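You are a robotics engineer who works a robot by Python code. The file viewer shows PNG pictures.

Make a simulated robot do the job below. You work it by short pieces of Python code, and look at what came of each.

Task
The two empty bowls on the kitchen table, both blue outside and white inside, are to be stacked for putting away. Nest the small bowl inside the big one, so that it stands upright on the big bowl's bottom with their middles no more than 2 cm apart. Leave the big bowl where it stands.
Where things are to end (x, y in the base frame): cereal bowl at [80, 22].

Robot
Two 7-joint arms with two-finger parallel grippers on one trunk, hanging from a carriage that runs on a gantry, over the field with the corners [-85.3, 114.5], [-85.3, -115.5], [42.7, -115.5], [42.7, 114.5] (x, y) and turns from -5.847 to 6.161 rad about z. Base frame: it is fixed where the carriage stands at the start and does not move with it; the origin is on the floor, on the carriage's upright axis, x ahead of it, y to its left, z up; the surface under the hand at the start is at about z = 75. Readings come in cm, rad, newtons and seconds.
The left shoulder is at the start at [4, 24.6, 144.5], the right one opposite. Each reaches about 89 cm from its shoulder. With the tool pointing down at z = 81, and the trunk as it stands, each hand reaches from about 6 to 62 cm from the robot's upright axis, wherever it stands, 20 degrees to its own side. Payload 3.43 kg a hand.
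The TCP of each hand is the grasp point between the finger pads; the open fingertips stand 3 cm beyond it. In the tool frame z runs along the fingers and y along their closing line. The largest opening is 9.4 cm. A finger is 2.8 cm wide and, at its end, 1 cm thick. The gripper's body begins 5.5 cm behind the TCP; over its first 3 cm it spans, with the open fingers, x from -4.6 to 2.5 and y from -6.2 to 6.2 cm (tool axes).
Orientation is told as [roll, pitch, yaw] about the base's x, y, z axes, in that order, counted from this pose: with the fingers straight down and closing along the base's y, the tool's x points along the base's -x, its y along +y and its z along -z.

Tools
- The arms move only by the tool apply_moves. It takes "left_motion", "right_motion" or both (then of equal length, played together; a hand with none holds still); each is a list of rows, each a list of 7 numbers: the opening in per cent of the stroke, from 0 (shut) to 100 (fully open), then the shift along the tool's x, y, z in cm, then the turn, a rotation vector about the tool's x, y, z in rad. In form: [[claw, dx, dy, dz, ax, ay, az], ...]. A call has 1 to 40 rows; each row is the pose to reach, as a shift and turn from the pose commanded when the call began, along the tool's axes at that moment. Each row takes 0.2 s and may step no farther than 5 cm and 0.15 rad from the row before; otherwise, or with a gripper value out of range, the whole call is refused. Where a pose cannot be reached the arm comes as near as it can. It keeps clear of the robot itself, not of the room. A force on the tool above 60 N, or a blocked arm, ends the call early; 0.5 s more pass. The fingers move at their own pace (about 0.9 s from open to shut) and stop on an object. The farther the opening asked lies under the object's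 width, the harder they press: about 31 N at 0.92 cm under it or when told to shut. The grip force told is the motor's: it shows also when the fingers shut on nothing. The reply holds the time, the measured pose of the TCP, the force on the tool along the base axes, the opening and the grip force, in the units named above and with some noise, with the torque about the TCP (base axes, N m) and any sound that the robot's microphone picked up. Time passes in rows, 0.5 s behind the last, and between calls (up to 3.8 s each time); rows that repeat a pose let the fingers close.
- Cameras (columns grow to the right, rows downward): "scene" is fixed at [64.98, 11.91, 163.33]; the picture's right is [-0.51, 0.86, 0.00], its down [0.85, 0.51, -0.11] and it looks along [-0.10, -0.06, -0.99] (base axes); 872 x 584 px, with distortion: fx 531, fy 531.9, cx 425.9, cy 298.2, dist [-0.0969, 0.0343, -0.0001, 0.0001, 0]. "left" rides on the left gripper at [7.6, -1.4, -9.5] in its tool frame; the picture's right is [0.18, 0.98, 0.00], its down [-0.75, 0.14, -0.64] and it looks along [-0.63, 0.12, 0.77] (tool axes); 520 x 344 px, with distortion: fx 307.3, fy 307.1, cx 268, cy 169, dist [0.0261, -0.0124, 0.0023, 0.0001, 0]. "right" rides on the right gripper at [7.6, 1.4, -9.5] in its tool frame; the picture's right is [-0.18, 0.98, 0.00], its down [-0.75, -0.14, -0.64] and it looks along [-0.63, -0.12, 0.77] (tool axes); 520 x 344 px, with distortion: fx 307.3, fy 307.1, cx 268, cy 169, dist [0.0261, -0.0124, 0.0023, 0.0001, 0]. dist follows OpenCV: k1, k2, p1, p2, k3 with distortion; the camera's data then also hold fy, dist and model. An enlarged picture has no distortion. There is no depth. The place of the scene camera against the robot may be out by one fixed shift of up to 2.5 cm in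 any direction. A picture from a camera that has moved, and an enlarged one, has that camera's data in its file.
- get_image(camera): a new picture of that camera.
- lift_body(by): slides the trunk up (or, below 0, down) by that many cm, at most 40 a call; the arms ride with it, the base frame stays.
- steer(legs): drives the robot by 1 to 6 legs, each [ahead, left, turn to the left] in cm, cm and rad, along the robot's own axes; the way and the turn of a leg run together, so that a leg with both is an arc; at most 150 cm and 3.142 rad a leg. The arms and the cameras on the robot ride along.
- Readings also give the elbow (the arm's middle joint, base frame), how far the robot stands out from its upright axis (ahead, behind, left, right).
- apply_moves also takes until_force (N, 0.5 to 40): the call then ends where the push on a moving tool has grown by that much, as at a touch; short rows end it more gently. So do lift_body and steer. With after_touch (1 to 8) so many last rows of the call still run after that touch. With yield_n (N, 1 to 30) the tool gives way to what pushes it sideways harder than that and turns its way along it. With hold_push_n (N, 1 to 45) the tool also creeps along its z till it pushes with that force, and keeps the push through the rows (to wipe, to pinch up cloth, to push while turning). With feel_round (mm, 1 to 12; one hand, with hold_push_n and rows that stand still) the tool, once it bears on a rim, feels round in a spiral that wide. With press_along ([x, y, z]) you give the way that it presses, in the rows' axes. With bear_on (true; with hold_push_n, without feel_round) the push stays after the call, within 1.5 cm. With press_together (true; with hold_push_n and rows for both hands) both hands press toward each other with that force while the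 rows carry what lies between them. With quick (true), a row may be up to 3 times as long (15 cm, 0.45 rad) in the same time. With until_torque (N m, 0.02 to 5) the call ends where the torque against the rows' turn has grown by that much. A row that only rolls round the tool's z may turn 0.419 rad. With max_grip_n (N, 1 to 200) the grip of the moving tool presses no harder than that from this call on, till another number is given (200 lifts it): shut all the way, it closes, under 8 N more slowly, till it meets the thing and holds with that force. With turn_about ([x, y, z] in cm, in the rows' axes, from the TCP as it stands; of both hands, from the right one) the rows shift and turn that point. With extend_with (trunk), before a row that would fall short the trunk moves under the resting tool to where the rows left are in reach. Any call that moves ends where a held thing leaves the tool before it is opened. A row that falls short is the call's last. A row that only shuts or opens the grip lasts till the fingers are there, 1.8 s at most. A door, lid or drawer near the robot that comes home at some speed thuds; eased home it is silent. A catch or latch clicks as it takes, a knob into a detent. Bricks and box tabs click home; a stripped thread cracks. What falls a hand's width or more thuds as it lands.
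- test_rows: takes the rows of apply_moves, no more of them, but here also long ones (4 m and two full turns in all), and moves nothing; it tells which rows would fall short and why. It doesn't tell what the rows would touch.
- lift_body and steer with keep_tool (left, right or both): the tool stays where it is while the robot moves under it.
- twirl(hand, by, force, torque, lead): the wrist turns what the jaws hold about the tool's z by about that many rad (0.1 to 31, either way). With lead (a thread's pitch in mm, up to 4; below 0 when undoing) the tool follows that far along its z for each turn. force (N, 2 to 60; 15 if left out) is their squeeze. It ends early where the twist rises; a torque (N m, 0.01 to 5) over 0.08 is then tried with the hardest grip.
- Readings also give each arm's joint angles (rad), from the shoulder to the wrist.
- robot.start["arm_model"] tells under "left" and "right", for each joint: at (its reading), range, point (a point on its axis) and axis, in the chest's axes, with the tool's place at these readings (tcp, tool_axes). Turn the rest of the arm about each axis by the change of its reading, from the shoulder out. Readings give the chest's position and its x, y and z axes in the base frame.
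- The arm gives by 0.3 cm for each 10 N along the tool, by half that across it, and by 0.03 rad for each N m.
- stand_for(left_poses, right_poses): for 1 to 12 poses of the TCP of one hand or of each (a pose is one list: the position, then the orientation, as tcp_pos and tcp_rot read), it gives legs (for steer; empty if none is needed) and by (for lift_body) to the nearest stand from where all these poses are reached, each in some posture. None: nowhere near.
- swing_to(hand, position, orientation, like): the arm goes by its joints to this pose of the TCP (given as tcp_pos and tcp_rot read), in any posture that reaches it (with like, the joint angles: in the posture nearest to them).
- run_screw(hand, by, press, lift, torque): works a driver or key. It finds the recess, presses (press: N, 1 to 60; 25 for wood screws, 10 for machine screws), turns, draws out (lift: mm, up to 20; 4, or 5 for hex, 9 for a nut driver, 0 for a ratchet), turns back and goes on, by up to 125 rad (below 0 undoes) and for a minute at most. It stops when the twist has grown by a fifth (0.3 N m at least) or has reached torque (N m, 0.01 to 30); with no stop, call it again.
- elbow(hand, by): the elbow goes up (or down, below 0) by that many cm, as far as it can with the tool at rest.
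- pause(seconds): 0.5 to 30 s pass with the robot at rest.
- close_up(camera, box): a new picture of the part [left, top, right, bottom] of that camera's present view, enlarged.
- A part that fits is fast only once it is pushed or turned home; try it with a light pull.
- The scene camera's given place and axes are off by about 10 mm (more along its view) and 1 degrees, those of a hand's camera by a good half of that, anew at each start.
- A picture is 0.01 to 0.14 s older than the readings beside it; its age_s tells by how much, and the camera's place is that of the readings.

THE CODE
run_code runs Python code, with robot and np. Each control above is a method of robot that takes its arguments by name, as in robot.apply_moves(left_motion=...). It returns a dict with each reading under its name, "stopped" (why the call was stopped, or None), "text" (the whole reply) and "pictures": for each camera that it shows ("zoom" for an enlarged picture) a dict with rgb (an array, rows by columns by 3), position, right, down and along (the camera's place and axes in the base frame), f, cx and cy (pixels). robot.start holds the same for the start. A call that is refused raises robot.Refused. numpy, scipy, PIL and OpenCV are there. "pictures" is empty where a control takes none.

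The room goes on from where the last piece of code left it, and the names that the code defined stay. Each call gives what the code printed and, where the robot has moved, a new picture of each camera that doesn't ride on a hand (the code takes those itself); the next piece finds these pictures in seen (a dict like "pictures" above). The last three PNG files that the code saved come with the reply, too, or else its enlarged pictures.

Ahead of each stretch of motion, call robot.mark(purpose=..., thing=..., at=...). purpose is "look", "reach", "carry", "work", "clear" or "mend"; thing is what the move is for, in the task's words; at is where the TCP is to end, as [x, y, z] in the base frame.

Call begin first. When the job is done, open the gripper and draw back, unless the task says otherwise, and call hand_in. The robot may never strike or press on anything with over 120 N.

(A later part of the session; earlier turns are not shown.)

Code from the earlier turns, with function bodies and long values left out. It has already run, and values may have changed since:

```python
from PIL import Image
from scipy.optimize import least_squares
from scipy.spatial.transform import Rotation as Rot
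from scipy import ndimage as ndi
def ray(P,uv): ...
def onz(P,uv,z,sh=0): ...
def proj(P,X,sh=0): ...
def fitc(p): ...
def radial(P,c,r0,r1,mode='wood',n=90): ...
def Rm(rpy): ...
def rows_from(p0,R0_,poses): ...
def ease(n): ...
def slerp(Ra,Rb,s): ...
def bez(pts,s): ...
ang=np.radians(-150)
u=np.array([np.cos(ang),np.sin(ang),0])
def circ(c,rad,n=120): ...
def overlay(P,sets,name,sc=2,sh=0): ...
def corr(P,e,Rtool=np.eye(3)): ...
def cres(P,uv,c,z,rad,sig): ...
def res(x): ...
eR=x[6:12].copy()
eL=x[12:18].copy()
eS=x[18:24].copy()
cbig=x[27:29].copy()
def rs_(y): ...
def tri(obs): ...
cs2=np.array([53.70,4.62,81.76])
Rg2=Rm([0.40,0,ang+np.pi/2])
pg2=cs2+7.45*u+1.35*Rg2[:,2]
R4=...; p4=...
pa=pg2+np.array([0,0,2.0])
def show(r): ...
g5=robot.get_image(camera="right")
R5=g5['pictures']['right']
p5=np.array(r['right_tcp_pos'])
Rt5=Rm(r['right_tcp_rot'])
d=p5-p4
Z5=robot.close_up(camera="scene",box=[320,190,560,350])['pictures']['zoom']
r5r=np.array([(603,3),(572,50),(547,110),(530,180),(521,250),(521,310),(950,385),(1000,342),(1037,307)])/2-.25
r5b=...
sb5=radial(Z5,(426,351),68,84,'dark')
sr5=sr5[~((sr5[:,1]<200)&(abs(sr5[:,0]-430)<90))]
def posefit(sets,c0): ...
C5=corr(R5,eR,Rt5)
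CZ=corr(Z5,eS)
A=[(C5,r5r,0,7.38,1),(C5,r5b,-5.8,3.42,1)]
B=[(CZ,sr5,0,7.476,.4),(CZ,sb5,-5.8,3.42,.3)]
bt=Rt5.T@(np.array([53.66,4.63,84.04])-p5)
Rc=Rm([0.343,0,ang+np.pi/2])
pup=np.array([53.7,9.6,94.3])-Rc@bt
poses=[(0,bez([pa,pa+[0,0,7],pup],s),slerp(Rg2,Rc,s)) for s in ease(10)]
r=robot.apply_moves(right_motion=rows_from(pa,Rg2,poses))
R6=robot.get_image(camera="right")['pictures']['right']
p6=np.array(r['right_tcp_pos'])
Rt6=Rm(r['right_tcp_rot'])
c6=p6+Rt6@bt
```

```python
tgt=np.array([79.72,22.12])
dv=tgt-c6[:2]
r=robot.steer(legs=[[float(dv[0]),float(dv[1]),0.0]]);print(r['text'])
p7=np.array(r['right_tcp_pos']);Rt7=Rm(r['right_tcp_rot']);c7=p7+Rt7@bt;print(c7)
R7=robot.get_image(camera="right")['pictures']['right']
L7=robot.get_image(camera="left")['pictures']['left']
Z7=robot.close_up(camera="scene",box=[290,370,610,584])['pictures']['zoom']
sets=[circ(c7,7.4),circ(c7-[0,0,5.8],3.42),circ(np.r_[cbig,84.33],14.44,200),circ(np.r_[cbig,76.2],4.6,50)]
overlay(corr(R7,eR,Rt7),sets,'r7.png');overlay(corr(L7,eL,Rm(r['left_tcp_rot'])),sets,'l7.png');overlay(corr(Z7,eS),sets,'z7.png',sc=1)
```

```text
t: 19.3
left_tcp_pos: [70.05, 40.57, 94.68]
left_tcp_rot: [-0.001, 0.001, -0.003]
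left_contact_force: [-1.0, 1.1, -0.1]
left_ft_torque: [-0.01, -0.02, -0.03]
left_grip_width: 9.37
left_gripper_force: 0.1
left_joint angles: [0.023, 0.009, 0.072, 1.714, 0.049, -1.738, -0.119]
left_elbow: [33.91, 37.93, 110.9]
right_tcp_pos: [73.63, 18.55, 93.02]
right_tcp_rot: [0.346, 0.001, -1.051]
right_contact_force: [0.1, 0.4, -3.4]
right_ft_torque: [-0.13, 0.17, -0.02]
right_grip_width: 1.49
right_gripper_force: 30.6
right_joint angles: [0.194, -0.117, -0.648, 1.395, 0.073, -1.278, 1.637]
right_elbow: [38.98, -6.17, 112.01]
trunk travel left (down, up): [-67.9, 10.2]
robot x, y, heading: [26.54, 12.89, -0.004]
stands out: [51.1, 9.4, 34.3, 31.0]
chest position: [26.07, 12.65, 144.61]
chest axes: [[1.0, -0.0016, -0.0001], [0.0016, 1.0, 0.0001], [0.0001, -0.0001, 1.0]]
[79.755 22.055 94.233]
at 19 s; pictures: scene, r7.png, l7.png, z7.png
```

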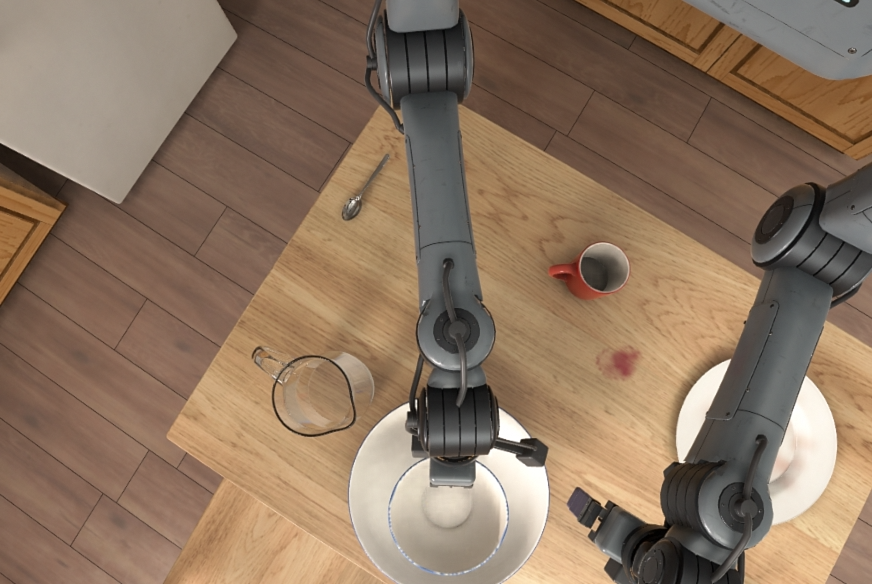

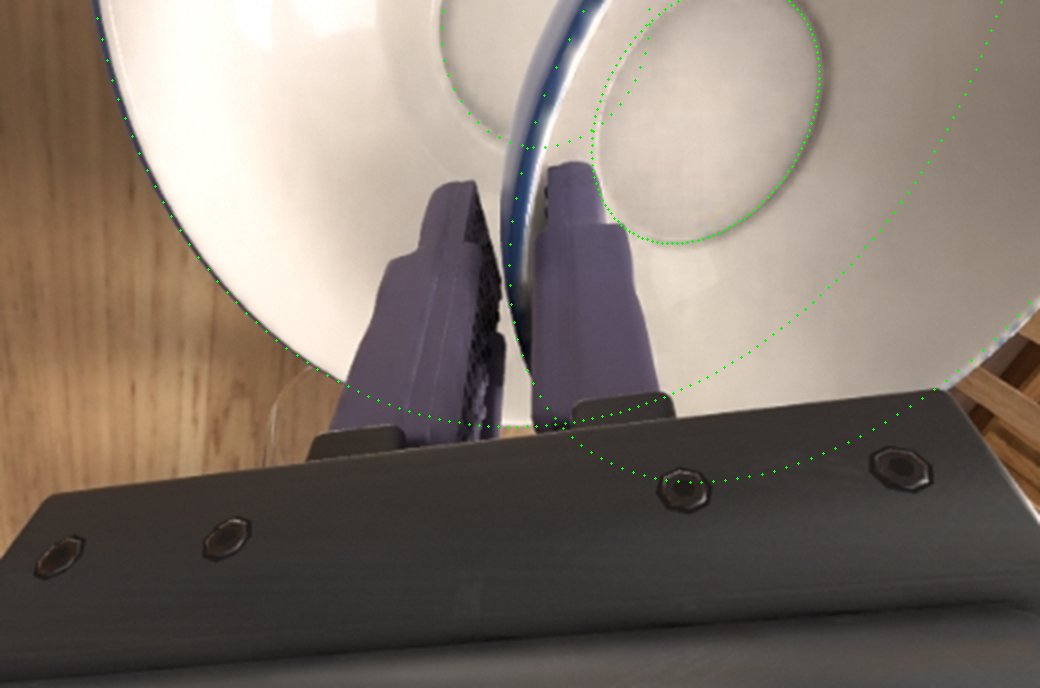

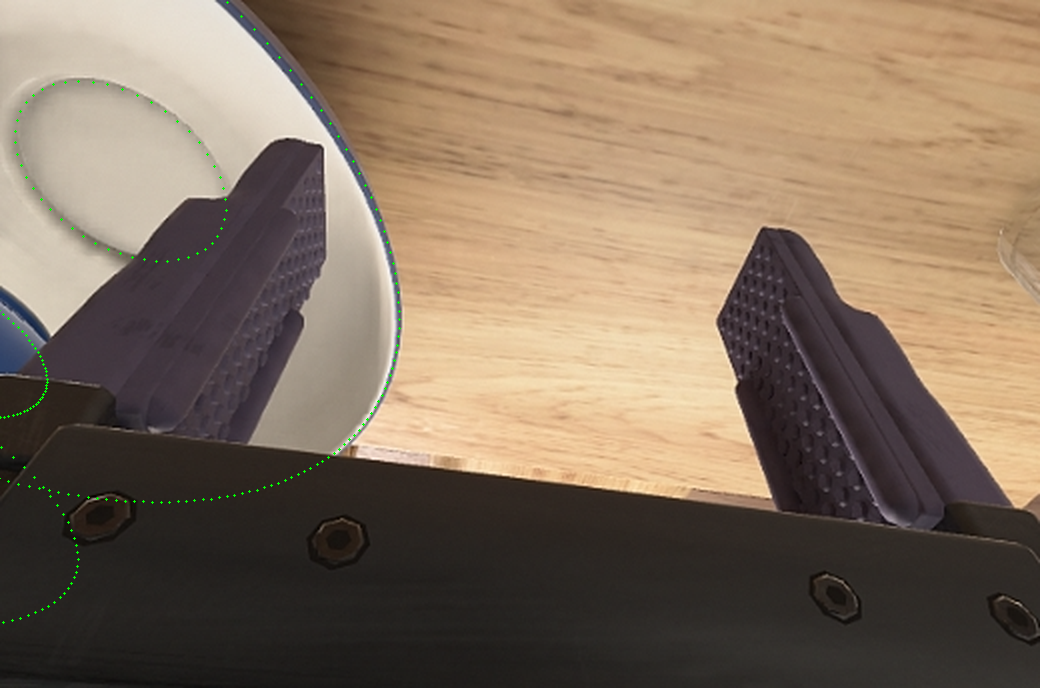

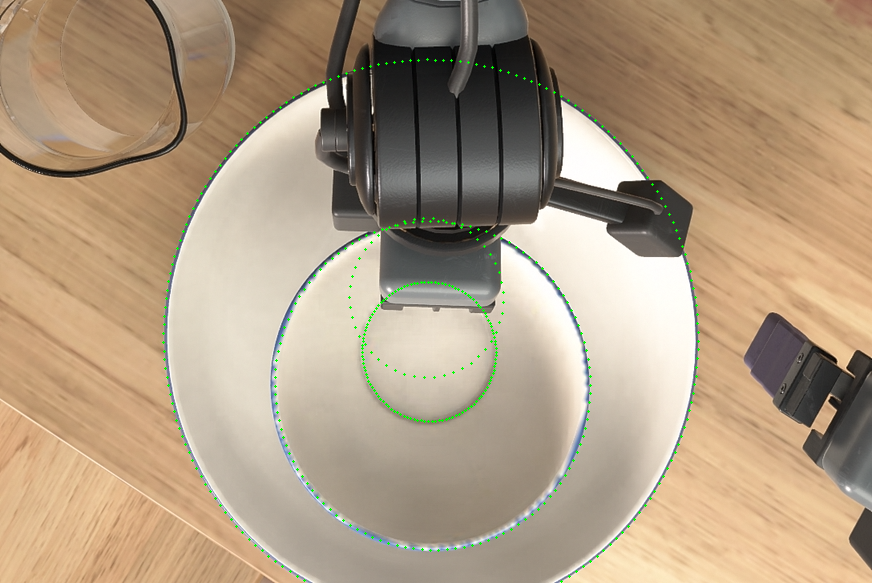

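```python
dxy=np.r_[cbig-c7[:2],0]
dz=list(np.linspace(0,9.9,12)[1:])+list(np.arange(10.15,12.3,.16))
poses=[(0,p7+dxy*min(1,z/5)-[0,0,z],Rt7) for z in dz]
rows=rows_from(p7,Rt7,poses)
t=robot.test_rows(right_motion=rows)['text'];print(t)
if 'every row is in reach' in t:
    robot.mark(purpose="carry",thing="small bowl",at=list(map(float,p7+dxy-[0,0,11.2])))
    r=robot.apply_moves(right_motion=rows,until_force=3.0);show(r)
    p8=np.array(r['right_tcp_pos']);Rt8=Rm(r['right_tcp_rot']);c8=p8+Rt8@bt;print(c8)
    R8=robot.get_image(camera="right")['pictures']['right']
    L8=robot.close_up(camera="left",box=[0,0,300,200])['pictures']['zoom']
    Z8=robot.close_up(camera="scene",box=[290,370,610,584])['pictures']['zoom']
    sets=[circ(c8,7.4),circ(c8-[0,0,5.8],3.42),circ(np.r_[cbig,84.33],14.44,200),circ(np.r_[cbig,76.2],4.6,50)]
    overlay(corr(R8,eR,Rt8),sets,'r8.png');overlay(corr(L8,eL,Rm(r['left_tcp_rot'])),sets,'l8.png');overlay(corr(Z8,eS),sets,'z8.png',sc=1)
```

```text
every row is in reach
t: 26.5
right_tcp_pos: [73.57, 18.57, 81.46]
right_tcp_rot: [0.346, 0.001, -1.051]
right_contact_force: [-0.8, 0.4, -2.7]
right_ft_torque: [-0.08, 0.18, 0.04]
right_grip_width: 1.49
right_gripper_force: 31.2
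right_joint angles: [0.284, -0.143, -0.689, 0.941, -0.016, -0.911, 1.775]
right_elbow: [41.77, -5.57, 113.35]
right joints allow a turn about the tool's z of: [0.0, -6.283]
robot x, y, heading: [26.59, 12.92, -0.004]
stopped in row 24 (right hand): the force on the tool changed by as much as was asked; the commanded pose now lies on the row's line, as far along as the tool got
[79.695 22.075 82.673]
at 26 s; pictures: scene, r8.png, l8.png, z8.png
```

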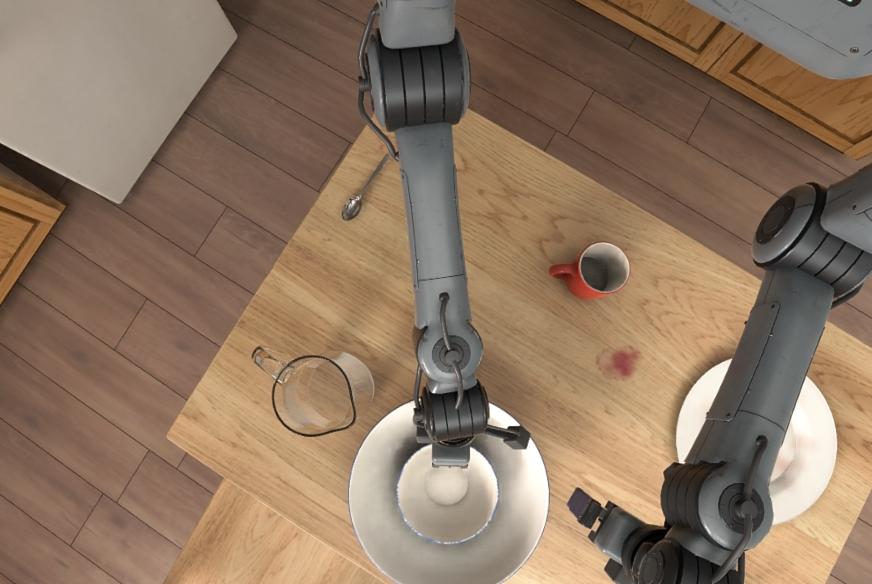

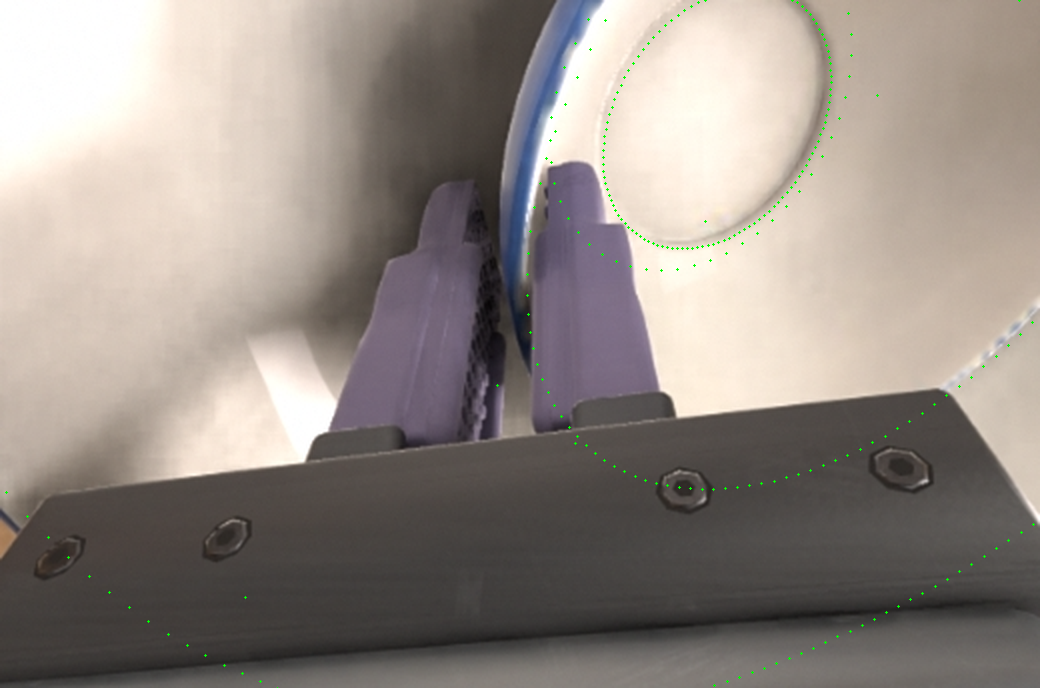

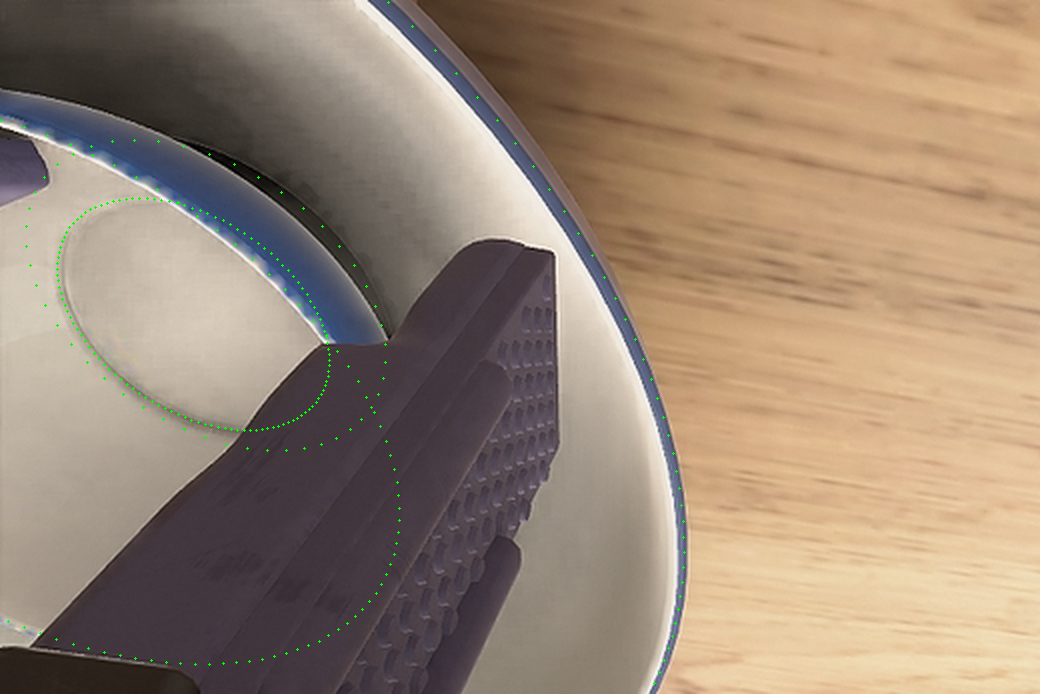

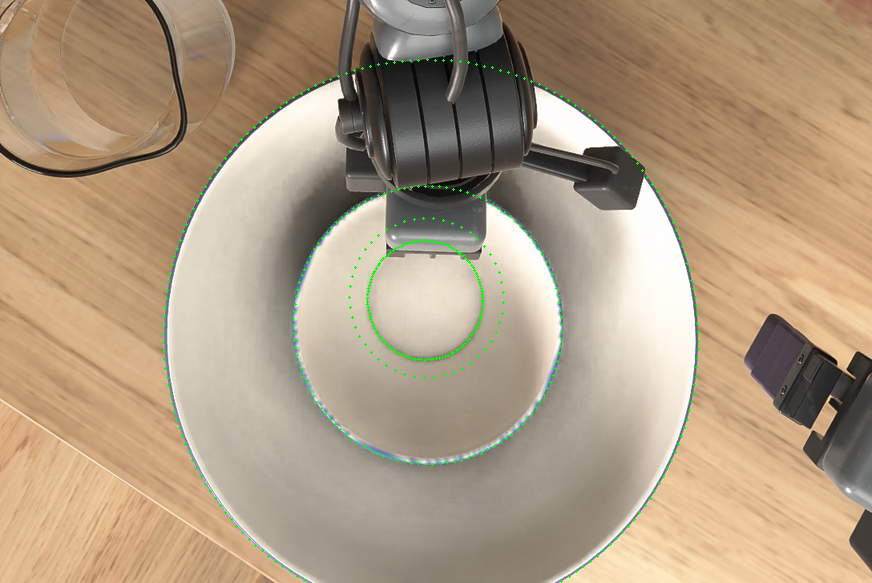

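```python
zt=Rt8[:,2]
pend=np.array([64.5,15.0,99.0])
pm=p8-5.0*zt
poses=[(27,p8,Rt8)]+[(g,p8-a*zt,Rt8) for g,a in ((27,.3),(30,1.1),(34,2.2),(38,3.5),(42,5.0))]
for s in (.15,.31,.47,.63,.77,.89,.97,1.0):
    poses.append((min(100,42+75*s),bez([pm,pm-7*zt,pend],s),Rt8))
rows=rows_from(p8,Rt8,poses)
t=robot.test_rows(right_motion=rows)['text'];print(t)
if 'every row is in reach' in t:
    robot.mark(purpose="clear",thing="small bowl",at=list(map(float,pend)))
    r=robot.apply_moves(right_motion=rows);show(r)
    L9=robot.close_up(camera="left",box=[0,0,300,200])['pictures']['zoom']
    Z9=robot.close_up(camera="scene",box=[290,370,610,584])['pictures']['zoom']
    overlay(corr(L9,eL,Rm(r['left_tcp_rot'])),sets,'l9.png');Image.fromarray(Z9['rgb']).save('z9.png')
```

```text
every row is in reach
t: 30.0
right_tcp_pos: [64.38, 14.97, 98.85]
right_tcp_rot: [0.347, 0.002, -1.047]
right_contact_force: [0.1, 0.2, 1.2]
right_ft_torque: [0.0, 0.03, 0.01]
right_grip_width: 9.35
right_gripper_force: 0.0
right_joint angles: [0.019, 0.093, -0.766, 1.871, 0.063, -1.482, 1.763]
right_elbow: [32.91, -12.87, 110.91]
right joints allow a turn about the tool's z of: [2.443, -6.283]
robot x, y, heading: [26.59, 12.92, -0.004]
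at 30 s; pictures: scene, l9.png, z9.png
```

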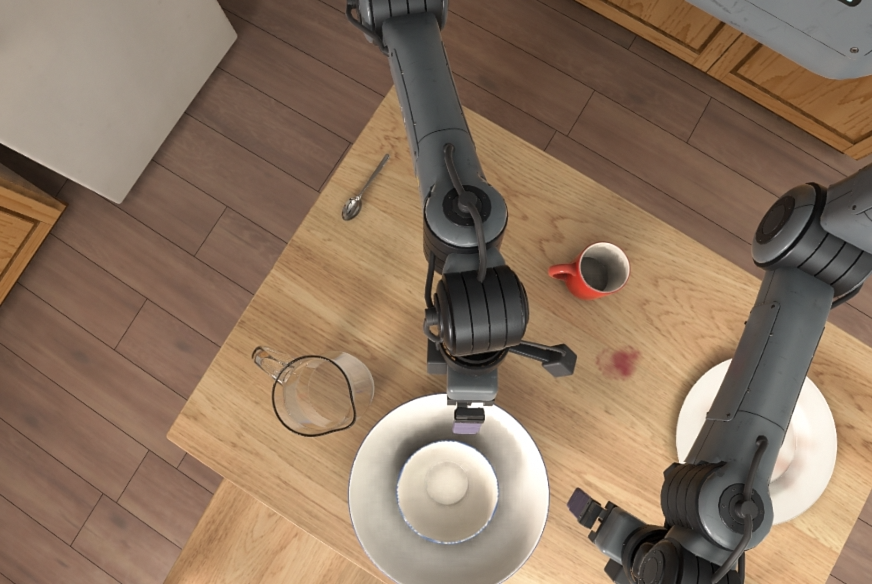

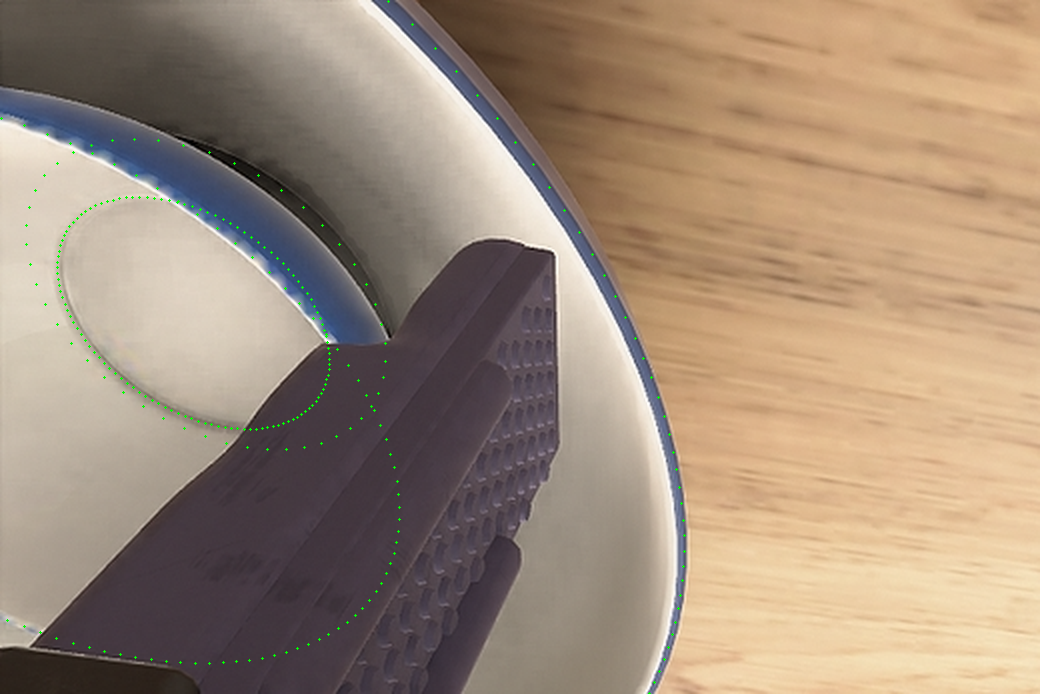

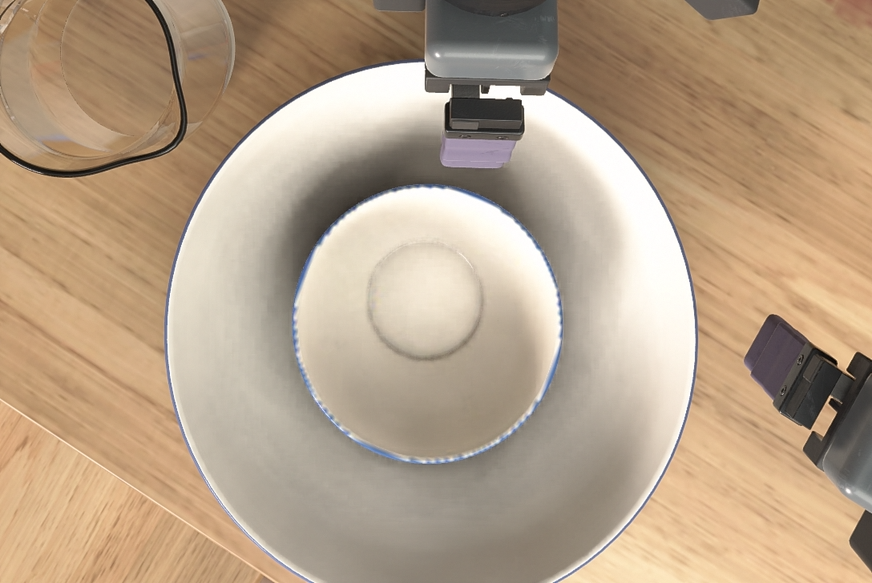

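```python
def blue_ring(P,c,r0,r1):
    im=P['rgb'].astype(float); g=(im[...,2]-im[...,0])/(im.sum(2)+1); out=[]
    for a in np.linspace(0,2*np.pi,120,endpoint=False):
        rr_=np.arange(r0,r1,.25); U=c[0]+rr_*np.cos(a); V=c[1]+rr_*np.sin(a)
        if V.max()>im.shape[0]-1: continue
        s=ndi.map_coordinates(g,[V,U],order=1); i=s.argmax()
        if s[i]>0.02: out.append((U[i],V[i]))
    return np.array(out)
C9=corr(Z9,eS)
a_=blue_ring(Z9,(428,324),125,148); b_=radial(Z9,(425,300),50,66,'dark'); c_=blue_ring(Z9,(431,340),255,290)
y,e=posefit([(C9,a_,0,7.4,1),(C9,b_,-5.8,3.42,.5)],c8)
fb=np.array(fitc(onz(C9,c_,84.33)))
print('small',y,'lean deg',np.degrees(np.hypot(*y[3:])),'\nbig',fb,'moved',np.linalg.norm(fb[:2]-cbig),'offset',np.linalg.norm(fb[:2]-y[:2]))
```

```text
small [79.678 22.06  82.519  0.004 -0.007] lean deg 0.488978256469972 
big [79.611 22.145 14.349  0.014] moved 0.027571395058028542 offset 0.10813363474311227
at 30 s; pictures: none, as the robot has not moved
```

Request:
hand_in()

```text
Handed in.
```

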